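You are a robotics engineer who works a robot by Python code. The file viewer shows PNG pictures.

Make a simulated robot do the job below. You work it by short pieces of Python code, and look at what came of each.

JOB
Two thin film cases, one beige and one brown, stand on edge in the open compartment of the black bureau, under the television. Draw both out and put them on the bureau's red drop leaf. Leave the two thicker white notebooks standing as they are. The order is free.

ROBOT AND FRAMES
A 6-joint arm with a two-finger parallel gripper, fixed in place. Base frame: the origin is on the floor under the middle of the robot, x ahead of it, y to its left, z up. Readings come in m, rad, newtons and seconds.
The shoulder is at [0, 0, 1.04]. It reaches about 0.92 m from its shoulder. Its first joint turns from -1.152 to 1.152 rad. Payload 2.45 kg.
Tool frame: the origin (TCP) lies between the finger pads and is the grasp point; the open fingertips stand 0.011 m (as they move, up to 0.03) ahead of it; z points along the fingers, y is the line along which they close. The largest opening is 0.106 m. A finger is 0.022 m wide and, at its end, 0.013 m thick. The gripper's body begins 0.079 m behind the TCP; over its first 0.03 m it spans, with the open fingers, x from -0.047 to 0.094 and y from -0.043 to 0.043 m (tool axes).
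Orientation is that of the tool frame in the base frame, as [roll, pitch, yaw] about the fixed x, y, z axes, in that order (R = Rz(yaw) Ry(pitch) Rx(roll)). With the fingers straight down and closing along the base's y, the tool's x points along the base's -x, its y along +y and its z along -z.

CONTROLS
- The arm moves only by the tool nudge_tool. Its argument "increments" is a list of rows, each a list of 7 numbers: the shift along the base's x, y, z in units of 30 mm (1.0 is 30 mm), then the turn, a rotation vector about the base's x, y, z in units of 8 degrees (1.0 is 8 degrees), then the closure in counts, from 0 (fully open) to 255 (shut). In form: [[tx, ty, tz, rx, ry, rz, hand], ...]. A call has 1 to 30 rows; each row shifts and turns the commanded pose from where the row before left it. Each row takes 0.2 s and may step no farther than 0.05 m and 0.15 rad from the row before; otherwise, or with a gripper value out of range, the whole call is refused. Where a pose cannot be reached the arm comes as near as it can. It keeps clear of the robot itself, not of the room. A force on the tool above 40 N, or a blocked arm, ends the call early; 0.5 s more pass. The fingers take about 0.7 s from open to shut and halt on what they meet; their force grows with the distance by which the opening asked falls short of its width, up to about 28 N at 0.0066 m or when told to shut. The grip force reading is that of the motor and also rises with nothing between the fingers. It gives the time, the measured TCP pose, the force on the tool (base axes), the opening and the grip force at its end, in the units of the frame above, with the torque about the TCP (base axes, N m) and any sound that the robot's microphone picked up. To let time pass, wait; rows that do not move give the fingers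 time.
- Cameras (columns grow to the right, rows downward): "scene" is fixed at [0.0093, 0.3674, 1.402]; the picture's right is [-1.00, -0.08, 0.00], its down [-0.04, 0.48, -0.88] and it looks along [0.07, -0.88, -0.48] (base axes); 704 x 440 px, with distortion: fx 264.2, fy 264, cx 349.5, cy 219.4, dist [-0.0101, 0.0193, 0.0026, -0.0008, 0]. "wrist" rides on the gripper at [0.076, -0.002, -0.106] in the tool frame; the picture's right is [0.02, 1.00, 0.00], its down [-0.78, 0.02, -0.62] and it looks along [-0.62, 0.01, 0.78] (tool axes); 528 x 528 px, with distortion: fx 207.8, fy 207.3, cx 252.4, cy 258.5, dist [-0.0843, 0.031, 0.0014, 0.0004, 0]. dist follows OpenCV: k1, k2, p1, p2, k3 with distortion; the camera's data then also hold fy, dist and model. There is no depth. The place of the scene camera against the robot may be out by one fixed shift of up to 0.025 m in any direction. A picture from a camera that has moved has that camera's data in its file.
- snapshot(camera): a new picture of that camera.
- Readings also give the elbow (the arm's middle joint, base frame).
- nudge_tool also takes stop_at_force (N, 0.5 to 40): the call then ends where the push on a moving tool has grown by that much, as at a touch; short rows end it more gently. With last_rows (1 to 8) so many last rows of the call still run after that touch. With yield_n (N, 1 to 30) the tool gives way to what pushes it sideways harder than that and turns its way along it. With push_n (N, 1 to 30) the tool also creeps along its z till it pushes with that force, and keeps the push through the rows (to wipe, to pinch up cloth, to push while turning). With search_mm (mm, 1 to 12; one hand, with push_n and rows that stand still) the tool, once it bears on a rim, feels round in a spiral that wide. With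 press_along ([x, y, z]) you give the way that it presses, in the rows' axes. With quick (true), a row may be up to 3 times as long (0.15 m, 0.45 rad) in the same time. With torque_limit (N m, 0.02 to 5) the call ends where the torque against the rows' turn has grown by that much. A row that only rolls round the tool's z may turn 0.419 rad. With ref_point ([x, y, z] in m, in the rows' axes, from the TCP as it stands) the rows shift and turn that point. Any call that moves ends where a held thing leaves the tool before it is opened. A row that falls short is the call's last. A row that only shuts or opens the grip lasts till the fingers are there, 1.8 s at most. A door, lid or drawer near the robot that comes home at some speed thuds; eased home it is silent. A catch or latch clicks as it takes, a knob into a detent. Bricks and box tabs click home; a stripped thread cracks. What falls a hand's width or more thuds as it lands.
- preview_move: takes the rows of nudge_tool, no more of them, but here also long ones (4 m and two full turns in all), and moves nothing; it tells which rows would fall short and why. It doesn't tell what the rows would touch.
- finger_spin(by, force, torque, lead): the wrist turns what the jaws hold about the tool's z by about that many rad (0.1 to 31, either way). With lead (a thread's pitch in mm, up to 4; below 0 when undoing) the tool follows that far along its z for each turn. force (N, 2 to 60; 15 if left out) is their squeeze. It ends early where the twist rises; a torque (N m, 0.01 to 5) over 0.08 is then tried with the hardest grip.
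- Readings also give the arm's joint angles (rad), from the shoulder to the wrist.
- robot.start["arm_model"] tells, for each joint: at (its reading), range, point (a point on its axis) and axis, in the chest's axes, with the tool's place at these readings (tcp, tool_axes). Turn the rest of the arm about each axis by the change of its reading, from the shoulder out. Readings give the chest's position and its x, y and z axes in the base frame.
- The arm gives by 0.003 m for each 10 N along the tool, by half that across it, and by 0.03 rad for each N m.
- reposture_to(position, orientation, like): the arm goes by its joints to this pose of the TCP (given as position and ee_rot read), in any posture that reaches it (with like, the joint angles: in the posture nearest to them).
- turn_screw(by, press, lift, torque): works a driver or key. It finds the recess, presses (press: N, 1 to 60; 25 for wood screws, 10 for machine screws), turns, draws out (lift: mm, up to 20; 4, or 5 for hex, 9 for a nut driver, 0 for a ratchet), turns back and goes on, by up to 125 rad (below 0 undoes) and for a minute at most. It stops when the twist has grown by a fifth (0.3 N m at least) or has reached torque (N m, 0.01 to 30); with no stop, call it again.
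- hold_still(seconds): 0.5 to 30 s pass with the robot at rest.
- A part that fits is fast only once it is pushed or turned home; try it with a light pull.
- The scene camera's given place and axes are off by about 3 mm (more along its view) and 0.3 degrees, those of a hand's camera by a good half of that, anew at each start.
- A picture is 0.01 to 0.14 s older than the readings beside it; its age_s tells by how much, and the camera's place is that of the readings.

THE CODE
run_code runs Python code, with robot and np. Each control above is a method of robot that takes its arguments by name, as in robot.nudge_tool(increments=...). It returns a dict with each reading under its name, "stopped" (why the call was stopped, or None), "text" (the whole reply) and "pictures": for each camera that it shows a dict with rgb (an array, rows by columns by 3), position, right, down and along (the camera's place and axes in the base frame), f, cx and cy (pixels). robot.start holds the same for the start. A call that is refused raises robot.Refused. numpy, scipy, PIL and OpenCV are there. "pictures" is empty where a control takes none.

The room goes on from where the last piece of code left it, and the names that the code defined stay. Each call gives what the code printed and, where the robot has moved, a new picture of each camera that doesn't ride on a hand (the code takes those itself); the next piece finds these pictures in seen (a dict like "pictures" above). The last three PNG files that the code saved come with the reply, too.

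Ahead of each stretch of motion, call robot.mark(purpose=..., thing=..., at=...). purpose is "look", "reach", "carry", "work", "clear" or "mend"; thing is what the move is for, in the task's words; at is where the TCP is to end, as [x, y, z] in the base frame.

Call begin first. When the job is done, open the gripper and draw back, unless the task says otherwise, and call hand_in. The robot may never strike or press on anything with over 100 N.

Request:
begin()

```text
The code runs in /workdir/runs/start0.
time: 0.0
position: [0.3551, -0.0562, 1.0379]
ee_rot: [-3.142, -0.001, -3.141]
contact_force: [-0.2, 0.3, 0.1]
wrist_torque: [0.0, -0.02, 0.01]
grip_width: 0.1059
grasp_force: 0.0
joint angles: [0.157, -0.047, 0.0, 1.881, 0.0, 1.571, -0.157]
elbow: [-0.0136, 0.001, 1.3506]
chest position: [0.0001, -0.0011, 1.04]
chest axes: [[1.0, -0.0002, 0.0], [0.0002, 1.0, 0.0], [0.0, 0.0, 1.0]]
at 0 s; pictures: scene
```

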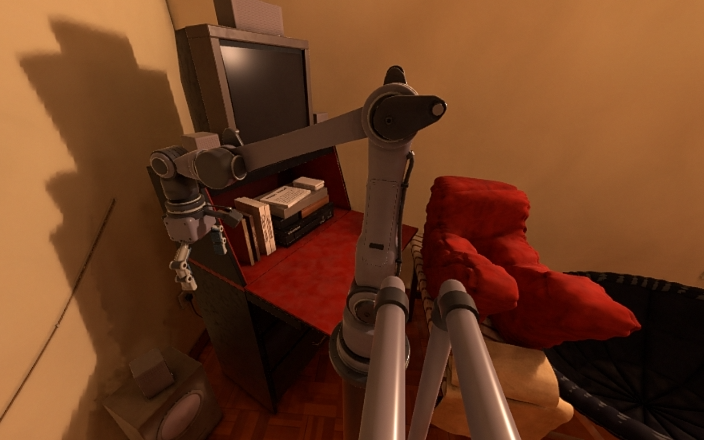

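```python
import cv2, json
from PIL import Image
s=robot.start
print({k:v for k,v in s.items() if k not in('pictures',)})
for k,p in s['pictures'].items():
    print(k,{a:b for a,b in p.items() if a!='rgb'})
r=robot.snapshot(camera='wrist')
print(r['text'])
for k,p in r['pictures'].items():
    print(k,{a:b for a,b in p.items() if a!='rgb'})
Image.fromarray(r['pictures']['wrist']['rgb']).resize((1056,1056),Image.LANCZOS).save('w0.png')
sc=s['pictures']['scene']
Image.fromarray(sc['rgb']).resize((1408,880),Image.LANCZOS).save('s0.png')
Image.fromarray(sc['rgb'][150:300,190:370]).resize((1260,1050),Image.BICUBIC).save('s0c.png')
```

```text
{'stopped': None, 'text': 'time: 0.0\nposition: [0.3551, -0.0562, 1.0379]\nee_rot: [-3.142, -0.001, -3.141]\ncontact_force: [-0.2, 0.3, 0.1]\nwrist_torque: [0.0, -0.02, 0.01]\ngrip_width: 0.1059\ngrasp_force: 0.0\njoint angles: [0.157, -0.047, 0.0, 1.881, 0.0, 1.571, -0.157]\nelbow: [-0.0136, 0.001, 1.3506]\nchest position: [0.0001, -0.0011, 1.04]\nchest axes: [[1.0, -0.0002, 0.0], [0.0002, 1.0, 0.0], [0.0, 0.0, 1.0]]', 'time': 0.0, 'position': [0.3551, -0.0562, 1.0379], 'ee_rot': [-3.142, -0.001, -3.141], 'contact_force': [-0.2, 0.3, 0.1], 'wrist_torque': [0.0, -0.02, 0.01], 'grip_width': 0.1059, 'grasp_force': 0.0, 'joint angles': [0.157, -0.047, 0.0, 1.881, 0.0, 1.571, -0.157], 'elbow': [-0.0136, 0.001, 1.3506], 'chest position': [0.0001, -0.0011, 1.04], 'chest axes': [[1.0, -0.0002, 0.0], [0.0002, 1.0, 0.0], [0.0, 0.0, 1.0]], 'arm_model': {'at': [0.15708, -0.0473, 0.0, 1.88216, 0.0, 1.57027, -0.15691], 'range': [[-1.11701, 1.11701], [-0.90757, 1.46608], [0.0, 0.0], [0.48869, 2.9147], [-2.86234, 2.86234], [-2.00713, 2.00713], [-3.00197, 3.00197]], 'point': [[0.0, 0.0, -0.115], [0.0, 0.0, 0.0], [-0.0044, 0.0007, 0.0935], [-0.0146, 0.0023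, 0.3117], [0.2562, -0.0406, 0.2234], [0.355, -0.0562, 0.2234], [0.355, -0.0562, 0.1594]], 'axis': [[0.0, 0.0, -1.0], [0.0, 0.0, 0.0], [0.0, 0.0, 0.0], [0.0, 0.0, 0.0], [0.9877, -0.1564, 0.0], [0.1564, 0.9877, 0.0], [0.0004, 0.0, -1.0]], 'slides': [False, False, False, False, False, False, False], 'tcp': [0.3551, -0.0562, -0.0026], 'tool_axes': [[-1.0, 0.0002, -0.0004], [0.0002, 1.0, 0.0], [0.0004, 0.0, -1.0]]}}
scene {'position': array([0.0093, 0.3674, 1.402 ]), 'right': array([-0.9967, -0.0817,  0.    ]), 'down': array([-0.039 ,  0.4761, -0.8785]), 'along': array([ 0.0717, -0.8756, -0.4777]), 'f': 264.2, 'cx': 349.5, 'cy': 219.4, 'fy': 264.0, 'dist': array([-0.0101,  0.0193,  0.0026, -0.0008,  0.    ]), 'model': 'radial', 'age_s': 0.035}
wrist {'position': array([ 0.2781, -0.0577,  1.1441]), 'right': array([-2.060e-02,  9.998e-01,  3.000e-04]), 'down': array([0.7824, 0.016 , 0.6226]), 'along': array([ 0.6224,  0.013 , -0.7826]), 'f': 207.8, 'cx': 252.4, 'cy': 258.5, 'fy': 207.3, 'dist': array([-0.0843,  0.031 ,  0.0014,  0.0004,  0.    ]), 'model': 'radial', 'age_s': 0.035}
taken
wrist {'position': array([ 0.2781, -0.0577,  1.1441]), 'right': array([-2.060e-02,  9.998e-01,  3.000e-04]), 'down': array([0.7824, 0.016 , 0.6226]), 'along': array([ 0.6224,  0.013 , -0.7826]), 'f': 207.8, 'cx': 252.4, 'cy': 258.5, 'fy': 207.3, 'dist': array([-0.0843,  0.031 ,  0.0014,  0.0004,  0.    ]), 'model': 'radial', 'age_s': 0.035}
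at 0 s; pictures: w0.png, s0.png, s0c.png
```

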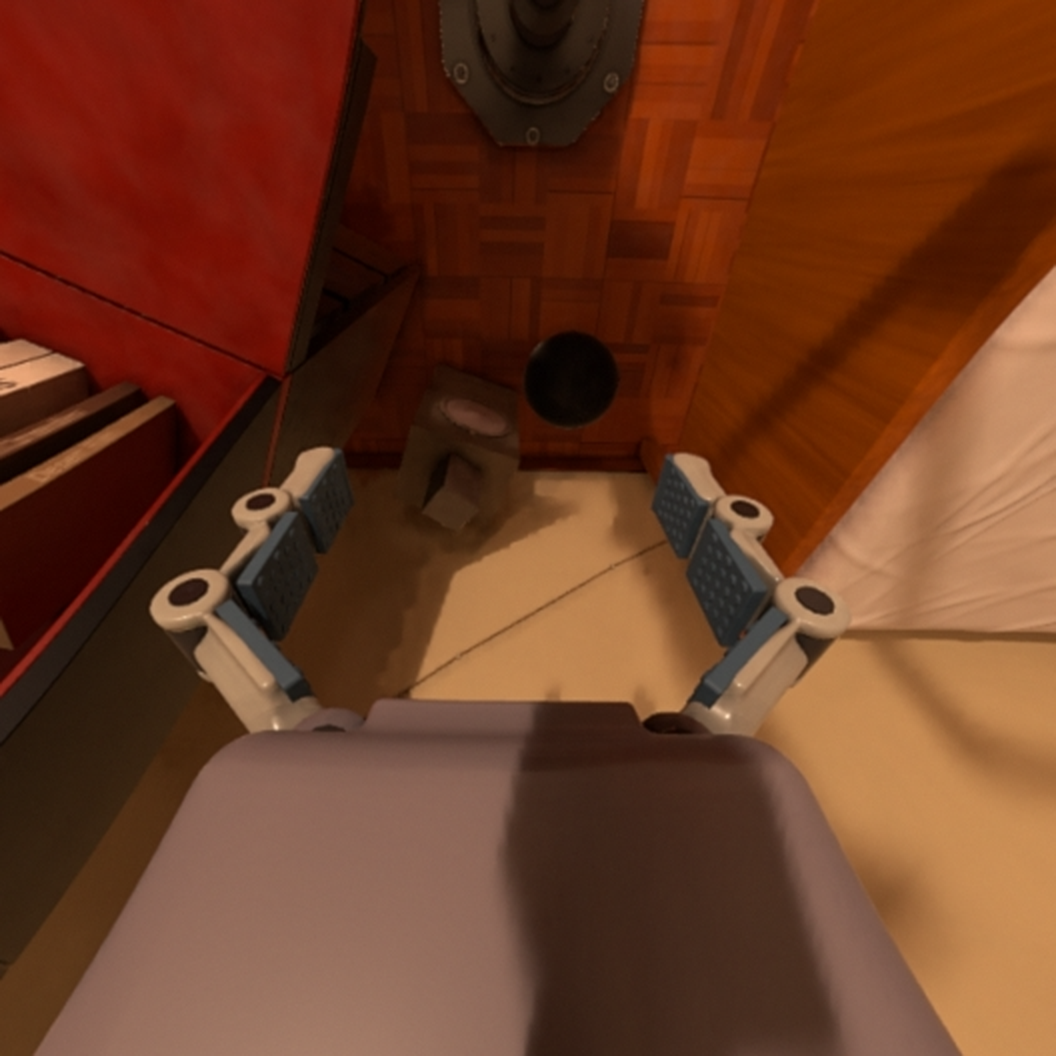

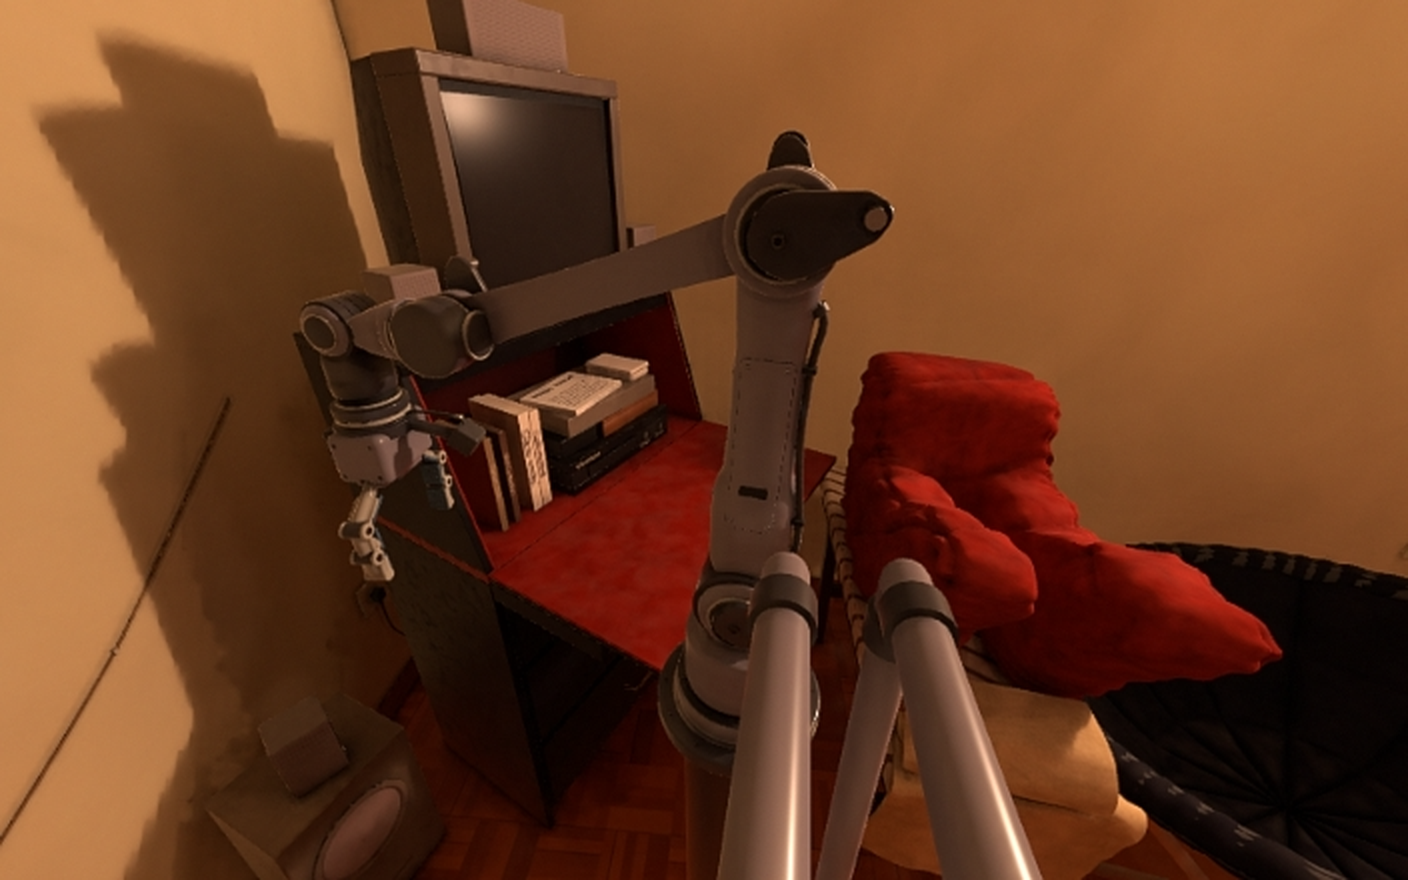

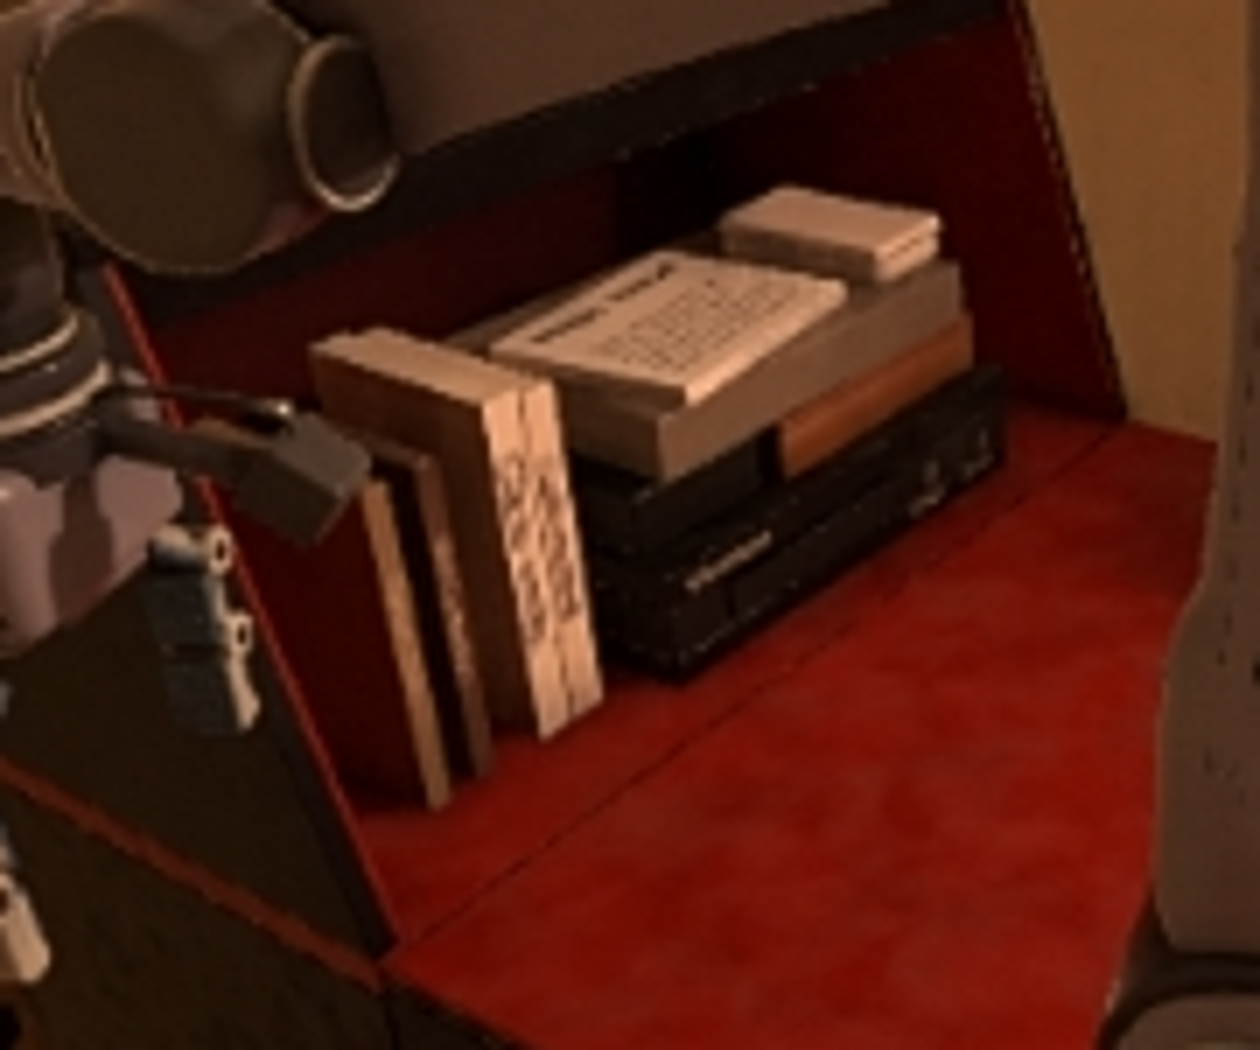

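```python
from scipy.spatial.transform import Rotation as Rot
W0=r['pictures']['wrist']; S0=sc
def K(p): return np.array([[p['f'],0,p['cx']],[0,p['fy'],p['cy']],[0,0,1.]])
def Rc(p): return np.array([p['right'],p['down'],p['along']]).T
def ray(p,uv):
    n=cv2.undistortPointsIter(np.array([[uv]],float),K(p),np.array(p['dist'],float),None,None,(cv2.TERM_CRITERIA_COUNT|cv2.TERM_CRITERIA_EPS,100,1e-10))[0,0]
    d=Rc(p)@np.array([n[0],n[1],1.]); return np.array(p['position'],float),d/np.linalg.norm(d)
def proj(p,X):
    X=np.atleast_2d(np.array(X,float)); c=(X-p['position'])@Rc(p)
    return cv2.projectPoints(c,np.zeros(3),np.zeros(3),K(p),np.array(p['dist'],float))[0][:,0]
def tri(*obs):
    A=np.zeros((3,3));b=np.zeros(3);rs=[]
    for p,uv in obs:
        o,d=ray(p,uv);M=np.eye(3)-np.outer(d,d);A+=M;b+=M@o;rs.append((o,M))
    X=np.linalg.solve(A,b); return X,[round(float(np.linalg.norm(M@(X-o))),4) for o,M in rs]
def onz(p,uv,z):
    o,d=ray(p,uv); return o+d*(z-o[2])/d[2]
def crop(p,x0,y0,x1,y1,k,name,gamma=0.7,pts=None,step=10,lines=None):
    im=p['rgb'][y0:y1,x0:x1].astype(float)/255
    im=(im**gamma*255).astype(np.uint8)
    im=cv2.resize(im,None,fx=k,fy=k,interpolation=cv2.INTER_CUBIC)
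    im=np.ascontiguousarray(im)
    f=lambda u,v:(int(round((u-x0+0.5)*k-0.5)),int(round((v-y0+0.5)*k-0.5)))
    for x in range((x0//step+1)*step,x1,step):
        a=f(x,y0)[0]; cv2.line(im,(a,0),(a,8),(0,255,255),1); cv2.putText(im,str(x),(a-12,20),0,0.4,(0,255,255),1)
    for y in range((y0//step+1)*step,y1,step):
        a=f(x0,y)[1]; cv2.line(im,(0,a),(8,a),(0,255,255),1); cv2.putText(im,str(y),(10,a+4),0,0.4,(0,255,255),1)
    if pts is not None:
        for u,v in pts: cv2.circle(im,f(u,v),3,(0,255,0),-1)
    if lines is not None:
        for L in lines:
            for a,b in zip(L[:-1],L[1:]): cv2.line(im,f(*a),f(*b),(0,255,0),1)
    Image.fromarray(im).save(name)
crop(W0,0,100,180,380,4,'a.png',step=20)
crop(S0,220,185,300,300,9,'b.png')
crop(S0,160,0,460,440,3,'c.png',step=20,gamma=0.55)
```

```text
at 0 s; pictures: a.png, b.png, c.png
```

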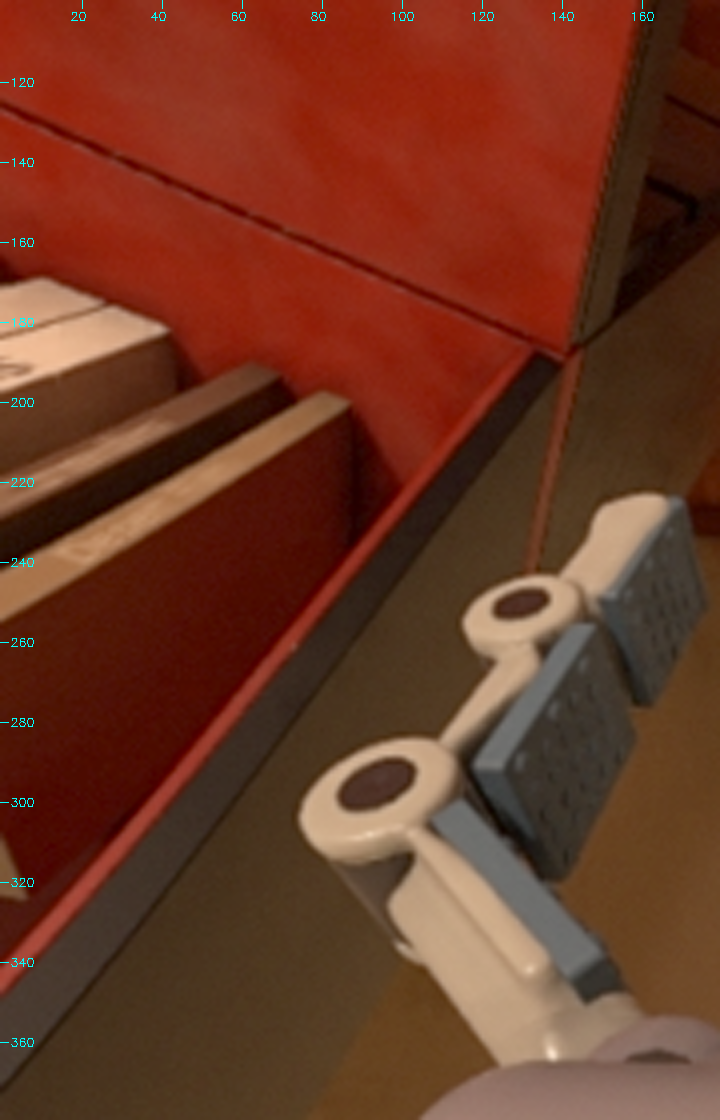

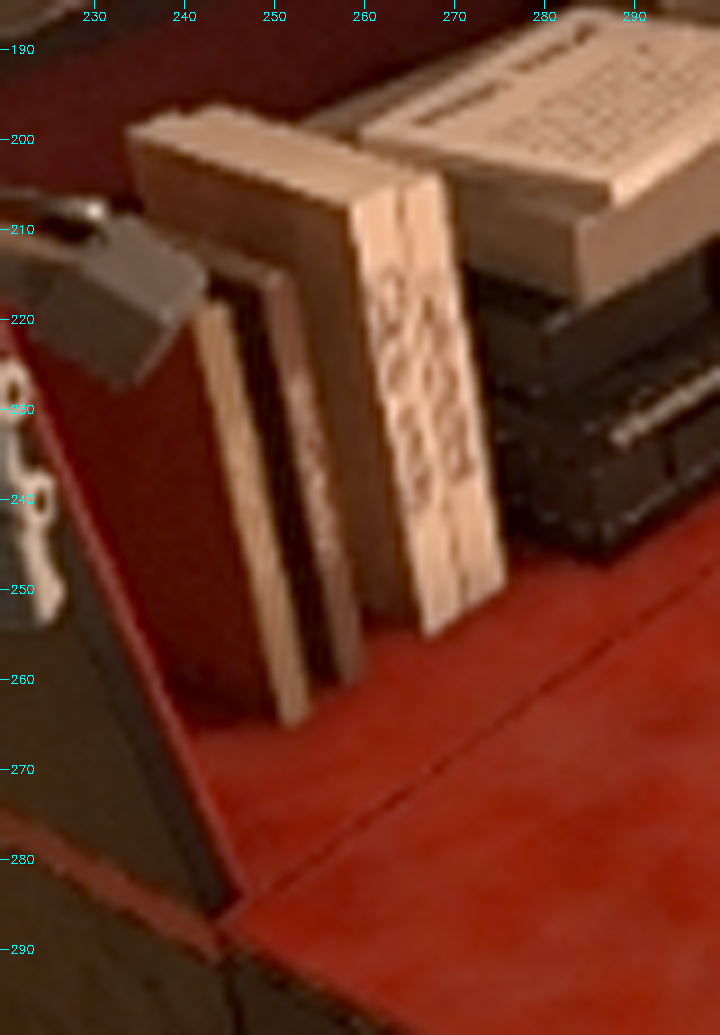

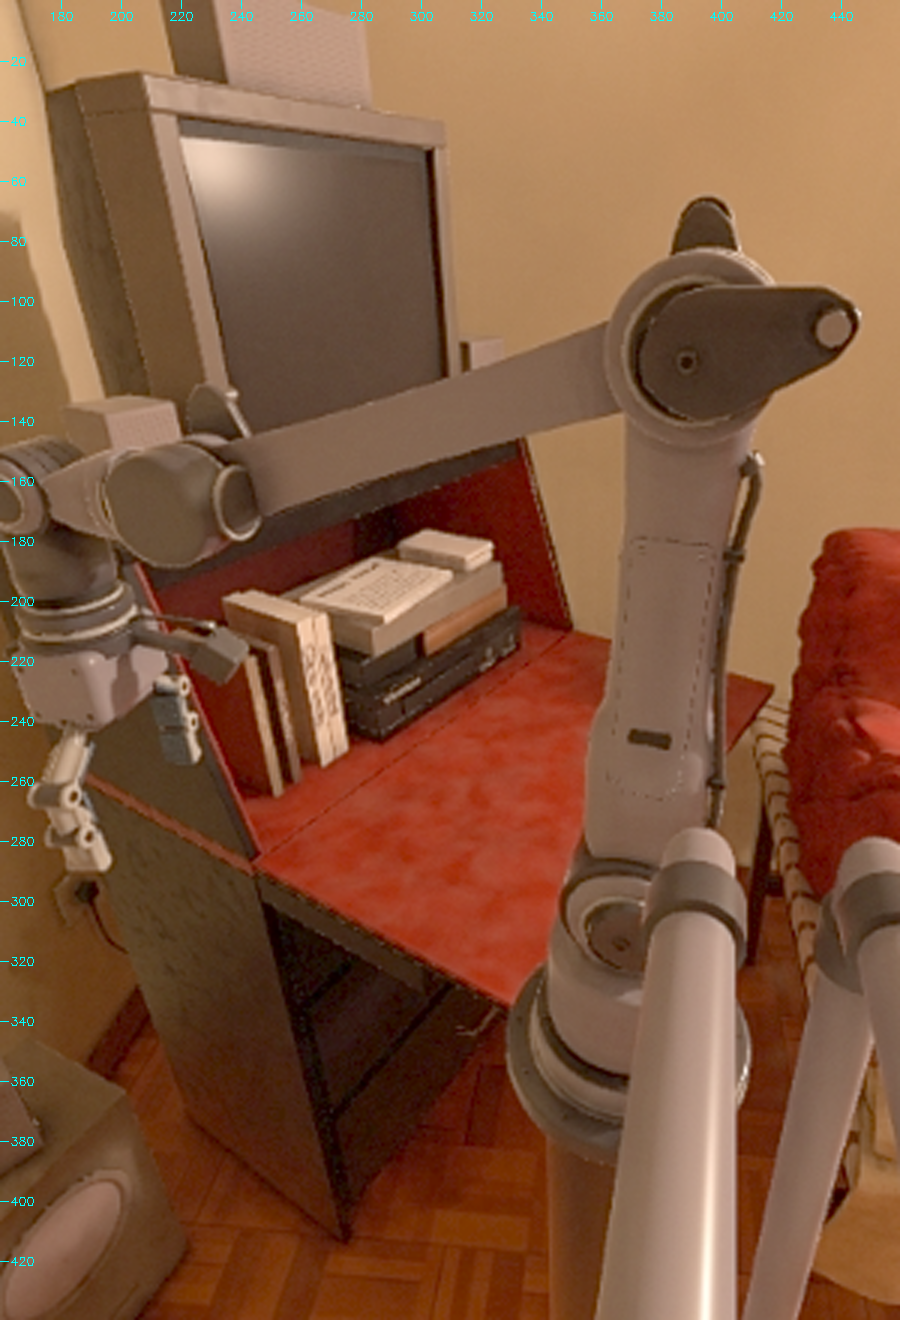

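```python
P={}
P['leafcorner']=tri((S0,(244.5,287)),(W0,(141,188.5)))
P['beige_bl']=tri((S0,(251,265.5)),(W0,(87,200.5)))
P['beige_br']=tri((S0,(254.2,263.8)),(W0,(81,197)))
P['brown_bl']=tri((S0,(257.3,261)),(W0,(69.5,193.5)))
P['brown_br']=tri((S0,(260,259.5)),(W0,(63.5,190)))
P['nb_bl']=tri((S0,(267,255.5)),(W0,(41.5,181.5)))
P['nb_br']=tri((S0,(276,249.5)),(W0,(11,169)))
for k,v in P.items(): print(k,v[0].round(4),v[1])
z=np.mean([v[0][2] for v in P.values()]);print(z)
for n,uv in dict(lc=(244.5,287),far=(350,209.5),farfront=(417.5,227.5),nearedge=(328,334),farfrontedge=(402,250),vcr_l=(286,247),vcr_r=(333,216)).items():
    print(n,onz(S0,uv,z).round(3))
for uv in [(141,188.5),(0,125.5),(158,110),(179,0)]: print(uv,onz(W0,uv,z).round(3))
print('floor',onz(S0,(275,414),0))
```

```text
leafcorner [ 0.3976 -0.2419  0.8084] [0.0017, 0.0017]
beige_bl [ 0.4161 -0.3407  0.8152] [0.0014, 0.0014]
beige_br [ 0.4087 -0.3485  0.8162] [0.0026, 0.0026]
brown_bl [ 0.4029 -0.3647  0.8167] [0.0019, 0.0019]
brown_br [ 0.3962 -0.3717  0.8178] [0.0027, 0.0027]
nb_bl [ 0.387  -0.4137  0.8051] [0.0025, 0.0025]
nb_br [ 0.3699 -0.4606  0.798 ] [0.0048, 0.0048]
0.8110605961789858
lc [ 0.394 -0.24   0.811]
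far [ 0.104 -0.82   0.811]
farfront [-0.209 -0.666  0.811]
nearedge [ 0.103 -0.089  0.811]
farfrontedge [-0.124 -0.486  0.811]
vcr_l [ 0.328 -0.469  0.811]
vcr_r [ 0.18  -0.743  0.811]
(141, 188.5) [ 0.398 -0.24   0.811]
(0, 125.5) [ 0.312 -0.409  0.811]
(158, 110) [ 0.289 -0.185  0.811]
(179, 0) [ 0.195 -0.137  0.811]
floor [ 0.41252318 -0.26374657  0.        ]
at 0 s; pictures: none, as the robot has not moved
```

```python
O=np.array([0.398,-0.240,0.0]); az=np.radians(-26.9)
def setframe(a):
    global N,U,Z,B
    N=np.array([np.cos(a),np.sin(a),0]);U=np.array([np.sin(a),-np.cos(a),0]);Z=np.array([0,0,1.]);B=np.array([U,N,Z]).T
setframe(az)
def tob(X): return (np.array(X)-O)@B
def fromb(b): return O+B@np.array(b,float)
def onplane(p,uv,ax,val):
    o,d=ray(p,uv); ob=tob(o); db=d@B; return ob+db*(val-ob[ax])/db[ax]
for k,v in P.items(): print(k,tob(v[0]).round(4))
print('far panel',[onplane(S0,uv,0,0.635).round(3) for uv in [(349,209),(333,146),(331,153)]])
print('near panel',[onplane(S0,uv,0,0.018).round(3) for uv in [(246.5,283),(220,220),(205,188)]])
print('near panel w',[onplane(W0,uv,0,0.0).round(3) for uv in [(139,190),(0,371)]])
print('beige top',onplane(S0,(241.5,218.5),0,0.08).round(3),'brown top',onplane(S0,(248.8,215.5),0,0.107).round(3),'nb top',onplane(S0,(258.5,207),0,0.15).round(3),onplane(S0,(234,199),0,0.15).round(3))
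print('shelf',[onplane(S0,uv,1,0.10).round(3) for uv in [(213,196),(250,184),(300,166),(330,154)]])
def Rtool(phi):
    z=N*np.cos(phi)-Z*np.sin(phi); y=-U; x=np.cross(y,z); return np.array([x,y,z]).T
def pose(r): return np.array(r['position']),Rot.from_euler('xyz',r['ee_rot']).as_matrix()
print(Rtool(np.radians(40)).round(3))
print(robot.preview_move.__doc__)
```

```text
leafcorner [1.900e-03 5.000e-04 8.084e-01]
beige_bl [0.0816 0.0617 0.8152]
beige_br [0.0919 0.0586 0.8162]
brown_bl [0.109  0.0608 0.8167]
brown_br [0.1183 0.0579 0.8178]
nb_bl [0.1599 0.0688 0.8051]
nb_br [0.2095 0.0748 0.798 ]
far panel [array([ 0.635, -0.003,  0.821]), array([0.635, 0.082, 1.121]), array([0.635, 0.095, 1.087])]
near panel [array([0.018, 0.007, 0.81 ]), array([0.018, 0.064, 1.027]), array([0.018, 0.097, 1.122])]
near panel w [array([0.   , 0.   , 0.818]), array([0.   , 0.079, 1.069])]
beige top [0.08  0.052 1.007] brown top [0.107 0.051 1.006] nb top [0.15  0.051 1.019] [0.15  0.176 1.019]
shelf [array([0.036, 0.1  , 1.09 ]), array([0.17 , 0.1  , 1.084]), array([0.422, 0.1  , 1.08 ]), array([0.634, 0.1  , 1.082])]
[[-0.573  0.452  0.683]
 [ 0.291  0.892 -0.347]
 [-0.766 -0.    -0.643]]
None
at 0 s; pictures: none, as the robot has not moved
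```

```python
from scipy.spatial.transform import Slerp
from scipy.interpolate import CubicSpline, PchipInterpolator
cur=robot.start
def rows_from(poses,hands,start):
    p0,R0=start; rows=[]
    for (p,R),h in zip(poses,hands):
        dp=(p-p0)/0.03; dr=Rot.from_matrix(R@R0.T).as_rotvec()/np.radians(8)
        rows.append([float(x) for x in dp]+[float(x) for x in dr]+[float(h)]); p0,R0=p,R
    return rows
def ease(n):
    t=np.arange(1,n+1)/n; return 0.5*t+0.5*(3*t*t-2*t**3)
def line(start,goal,n,h0,h1):
    s=ease(n); sl=Slerp([0,1],Rot.from_matrix([start[1],goal[1]]))
    poses=[(start[0]+(goal[0]-start[0])*a,sl(min(a,1)).as_matrix()) for a in s]
    return poses,[round(h0+(h1-h0)*a) for a in s]
def show(r):
    p,R=pose(r); print(r['text']); print('bureau',tob(p).round(4),'stopped',r['stopped'])
phi=np.radians(45)
goal=(fromb([0.087,-0.035,1.06]),Rtool(phi))
poses,hs=line(pose(cur),goal,10,0,165)
rows=rows_from(poses,hs,pose(cur))
print(np.round(rows,2))
print(robot.preview_move(increments=rows)['text'])
g2=(fromb([0.087,0.06,0.97]),Rtool(phi)); g3=(fromb([0.087,-0.11,0.98]),Rtool(phi))
print(robot.preview_move(increments=rows+rows_from([g2,g3],[165,165],goal))['text'])
```

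```text
[[-6.00e-02 -5.20e-01  5.00e-02 -8.00e-02 -3.50e-01 -2.00e-01  1.10e+01]
 [-8.00e-02 -7.20e-01  6.00e-02 -1.20e-01 -4.90e-01 -2.80e-01  2.50e+01]
 [-1.00e-01 -8.70e-01  8.00e-02 -1.40e-01 -5.90e-01 -3.40e-01  4.30e+01]
 [-1.10e-01 -9.70e-01  9.00e-02 -1.60e-01 -6.50e-01 -3.80e-01  6.20e+01]
 [-1.10e-01 -1.01e+00  9.00e-02 -1.60e-01 -6.90e-01 -4.00e-01  8.20e+01]
 [-1.10e-01 -1.01e+00  9.00e-02 -1.60e-01 -6.90e-01 -4.00e-01  1.03e+02]
 [-1.10e-01 -9.70e-01  9.00e-02 -1.60e-01 -6.50e-01 -3.80e-01  1.22e+02]
 [-1.00e-01 -8.70e-01  8.00e-02 -1.40e-01 -5.90e-01 -3.40e-01  1.40e+02]
 [-8.00e-02 -7.20e-01  6.00e-02 -1.20e-01 -4.90e-01 -2.80e-01  1.54e+02]
 [-6.00e-02 -5.20e-01  5.00e-02 -8.00e-02 -3.50e-01 -2.00e-01  1.65e+02]]
every row is in reach
every row is in reach
at 0 s; pictures: scene
```

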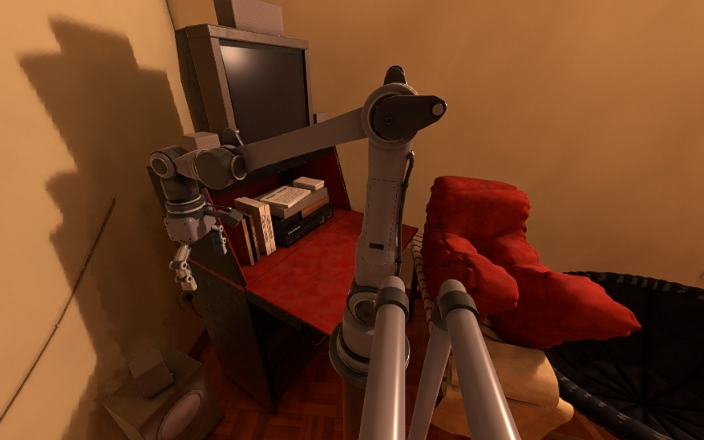

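```python
robot.mark(purpose='reach',thing='beige film case',at=[float(x) for x in fromb([0.087,0.06,0.98])])
cur=robot.nudge_tool(increments=rows); show(cur)
W1=robot.snapshot(camera='wrist')['pictures']['wrist']
print({a:b for a,b in W1.items() if a!='rgb'})
crop(W1,0,0,528,528,2,'a.png',step=40)
crop(W1,170,40,360,290,5,'b.png',step=10)
```

```text
time: 2.5
position: [0.3271, -0.3024, 1.0584]
ee_rot: [-3.142, 0.783, 2.671]
contact_force: [0.2, 0.1, 0.3]
wrist_torque: [0.0, 0.0, -0.01]
grip_width: 0.0377
grasp_force: 0.1
joint angles: [0.894, -0.208, 0.0, 2.025, 0.389, 0.871, -0.565]
elbow: [-0.039, 0.0492, 1.3446]
joints allow a turn about the tool's z of: [3.491, -2.443]
chest position: [0.0001, -0.0011, 1.04]
chest axes: [[1.0, 0.0, 0.0], [0.0, 1.0, 0.0], [0.0, 0.0, 1.0]]
bureau [ 0.0877 -0.035   1.0584] stopped None
{'position': array([ 0.2112, -0.2459,  1.0813]), 'right': array([ 0.4403,  0.8978, -0.0144]), 'down': array([ 0.1096, -0.0378,  0.9933]), 'along': array([ 0.8912, -0.4389, -0.115 ]), 'f': 207.8, 'cx': 252.4, 'cy': 258.5, 'fy': 207.3, 'dist': array([-0.0843,  0.031 ,  0.0014,  0.0004,  0.    ]), 'model': 'radial', 'age_s': 0.036}
at 2 s; pictures: scene, a.png, b.png
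```

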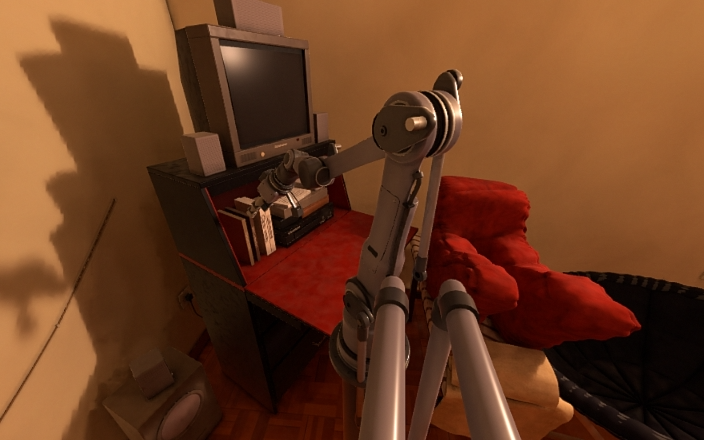

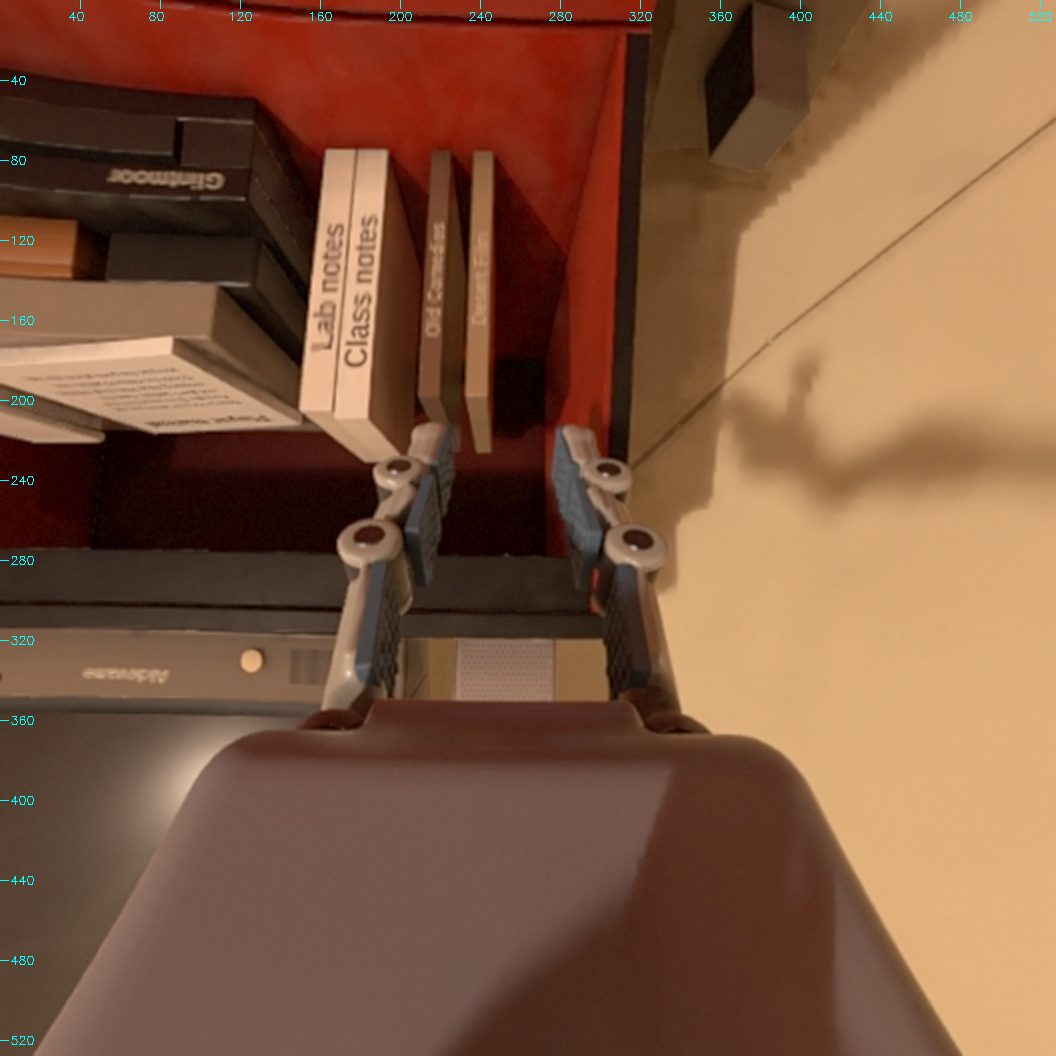

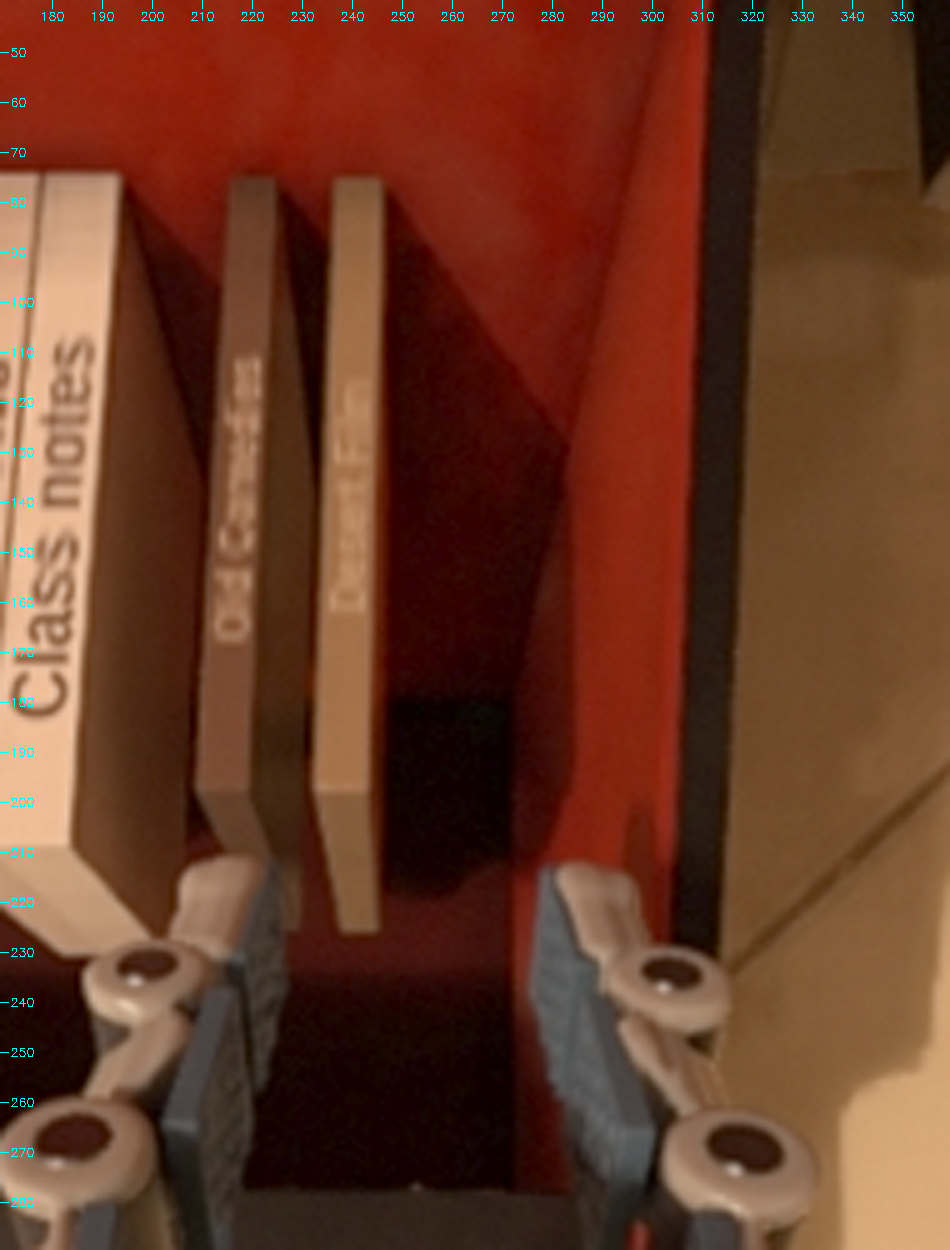

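```python
S1=seen['scene']
crop(W1,200,60,260,90,16,'a.png',step=5,gamma=0.8)
crop(W1,175,185,310,245,8,'b.png',step=5,gamma=0.8)
crop(W1,280,0,340,40,14,'c.png',step=5,gamma=0.6)
obs={'beige_bl':[(W0,(87,200.5)),(W1,(246.2,75))],'beige_br':[(W0,(81,197)),(W1,(236.2,75))],
'brown_bl':[(W0,(69.5,193.5)),(W1,(225,74.7))],'brown_br':[(W0,(63.5,190)),(W1,(215.5,74.5))],
'nb_bl':[(W0,(41.5,181.5)),(W1,(194,74))],'nb_br':[(W0,(11,169)),(W1,(162.5,74))],
'corner':[(W0,(139,190)),(W1,(324.5,16.5))]}
for k,o in obs.items():
    X,e=tri(*o); print(k,tob(X).round(4),e,'scene proj',proj(S0,X).round(1))
```

```text
beige_bl [0.0996 0.0887 0.7821] [0.001, 0.001] scene proj [[251.2 267.8]]
beige_br [0.1144 0.0921 0.7765] [0.0023, 0.0023] scene proj [[254.  266.5]]
brown_bl [0.1305 0.0891 0.7818] [0.0011, 0.0011] scene proj [[257.7 263.3]]
brown_br [0.145  0.0923 0.7762] [0.0022, 0.0022] scene proj [[260.3 262.2]]
nb_bl [0.175  0.0871 0.783 ] [0.0015, 0.0015] scene proj [[267.  257.2]]
nb_br [0.2229 0.0911 0.7777] [0.0021, 0.0021] scene proj [[275.5 251.8]]
corner [0.0111 0.0203 0.7849] [0.0009, 0.0009] scene proj [[243.6 288.7]]
at 2 s; pictures: a.png, b.png, c.png
```

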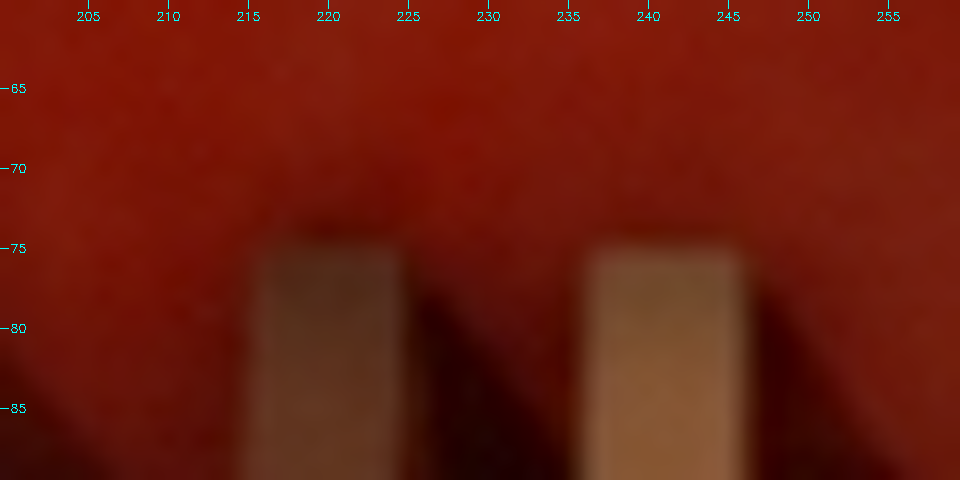

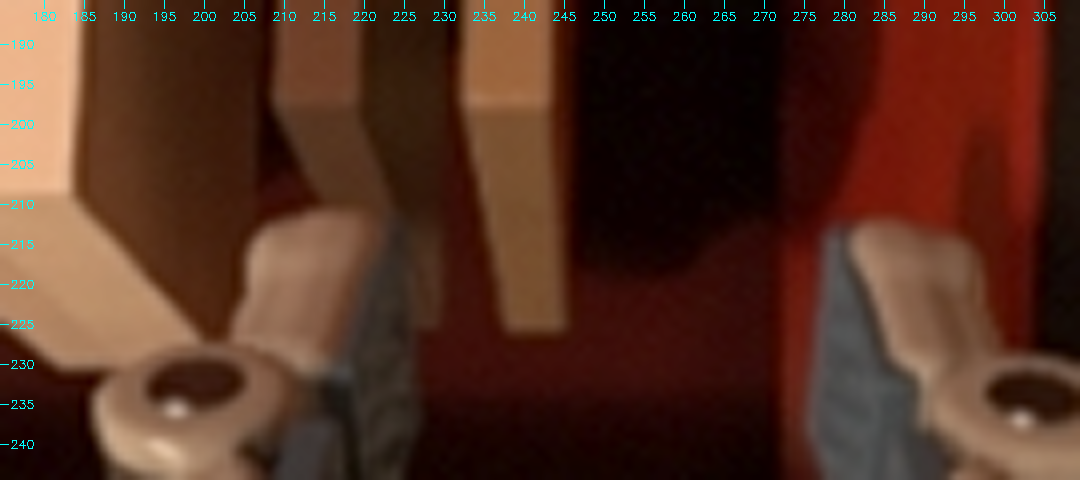

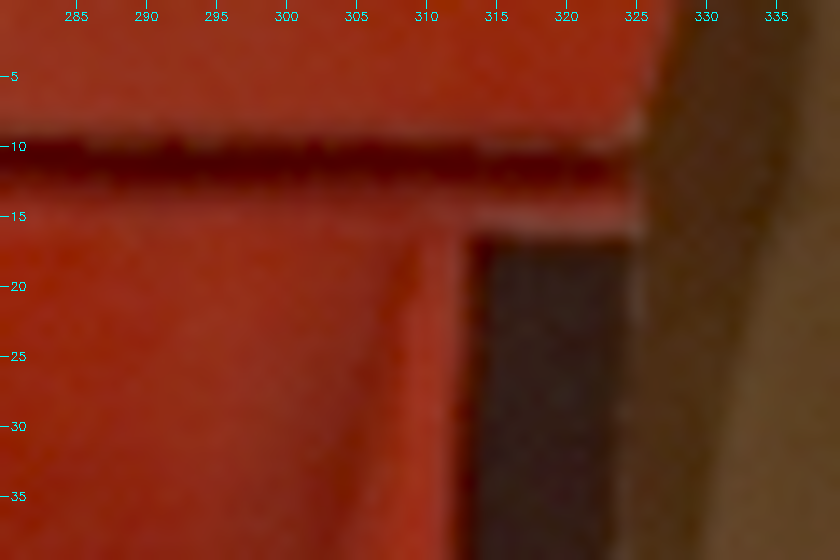

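```python
from scipy.optimize import least_squares
def lum(p): 
    im=p['rgb'].astype(float); return im@np.array([.299,.587,.114])
L=lum(W1)
for v in (80,100,190,195,203,222):
    print(v,[ (u,int(L[v,u])) for u in range(205,250)])
crop(W0,0,150,110,270,9,'a.png',step=5,gamma=0.7)
crop(S1,140,130,360,300,5,'b.png',step=10,gamma=0.6)
crop(W1,0,0,340,330,3,'c.png',step=20,gamma=0.5)
```

```text
80 [(205, 33), (206, 33), (207, 31), (208, 31), (209, 31), (210, 30), (211, 29), (212, 28), (213, 26), (214, 25), (215, 31), (216, 41), (217, 40), (218, 41), (219, 39), (220, 39), (221, 39), (222, 39), (223, 38), (224, 36), (225, 18), (226, 9), (227, 8), (228, 10), (229, 17), (230, 22), (231, 21), (232, 23), (233, 21), (234, 21), (235, 21), (236, 36), (237, 60), (238, 68), (239, 68), (240, 67), (241, 68), (242, 67), (243, 68), (244, 69), (245, 66), (246, 41), (247, 14), (248, 12), (249, 17)]
100 [(205, 9), (206, 9), (207, 7), (208, 8), (209, 9), (210, 10), (211, 12), (212, 11), (213, 11), (214, 30), (215, 51), (216, 51), (217, 51), (218, 51), (219, 51), (220, 51), (221, 52), (222, 51), (223, 49), (224, 29), (225, 24), (226, 24), (227, 23), (228, 12), (229, 5), (230, 3), (231, 3), (232, 6), (233, 5), (234, 7), (235, 27), (236, 65), (237, 84), (238, 86), (239, 86), (240, 88), (241, 88), (242, 87), (243, 88), (244, 88), (245, 76), (246, 39), (247, 14), (248, 8), (249, 7)]
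190 [(205, 18), (206, 16), (207, 14), (208, 11), (209, 33), (210, 58), (211, 57), (212, 57), (213, 55), (214, 57), (215, 56), (216, 56), (217, 55), (218, 57), (219, 50), (220, 25), (221, 17), (222, 17), (223, 19), (224, 17), (225, 17), (226, 18), (227, 15), (228, 16), (229, 17), (230, 13), (231, 7), (232, 29), (233, 79), (234, 94), (235, 93), (236, 93), (237, 92), (238, 93), (239, 93), (240, 93), (241, 92), (242, 92), (243, 74), (244, 32), (245, 17), (246, 12), (247, 4), (248, 2), (249, 1)]
195 [(205, 18), (206, 19), (207, 10), (208, 13), (209, 43), (210, 58), (211, 57), (212, 58), (213, 57), (214, 57), (215, 57), (216, 56), (217, 55), (218, 57), (219, 49), (220, 27), (221, 21), (222, 23), (223, 23), (224, 21), (225, 21), (226, 22), (227, 22), (228, 21), (229, 20), (230, 19), (231, 19), (232, 46), (233, 87), (234, 94), (235, 94), (236, 93), (237, 95), (238, 95), (239, 93), (240, 94), (241, 95), (242, 92), (243, 74), (244, 33), (245, 18), (246, 10), (247, 3), (248, 1), (249, 1)]
203 [(205, 23), (206, 21), (207, 8), (208, 4), (209, 4), (210, 5), (211, 21), (212, 39), (213, 42), (214, 44), (215, 43), (216, 43), (217, 43), (218, 43), (219, 43), (220, 40), (221, 30), (222, 20), (223, 19), (224, 19), (225, 21), (226, 21), (227, 20), (228, 18), (229, 18), (230, 17), (231, 16), (232, 13), (233, 32), (234, 71), (235, 72), (236, 70), (237, 69), (238, 68), (239, 69), (240, 69), (241, 70), (242, 69), (243, 57), (244, 32), (245, 23), (246, 11), (247, 4), (248, 2), (249, 2)]
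222 [(205, 70), (206, 108), (207, 105), (208, 98), (209, 101), (210, 103), (211, 102), (212, 97), (213, 89), (214, 84), (215, 82), (216, 73), (217, 63), (218, 51), (219, 44), (220, 41), (221, 33), (222, 33), (223, 33), (224, 32), (225, 28), (226, 35), (227, 35), (228, 32), (229, 36), (230, 25), (231, 17), (232, 18), (233, 18), (234, 19), (235, 17), (236, 20), (237, 42), (238, 66), (239, 68), (240, 68), (241, 67), (242, 64), (243, 66), (244, 61), (245, 39), (246, 20), (247, 16), (248, 18), (249, 17)]
at 2 s; pictures: a.png, b.png, c.png
```

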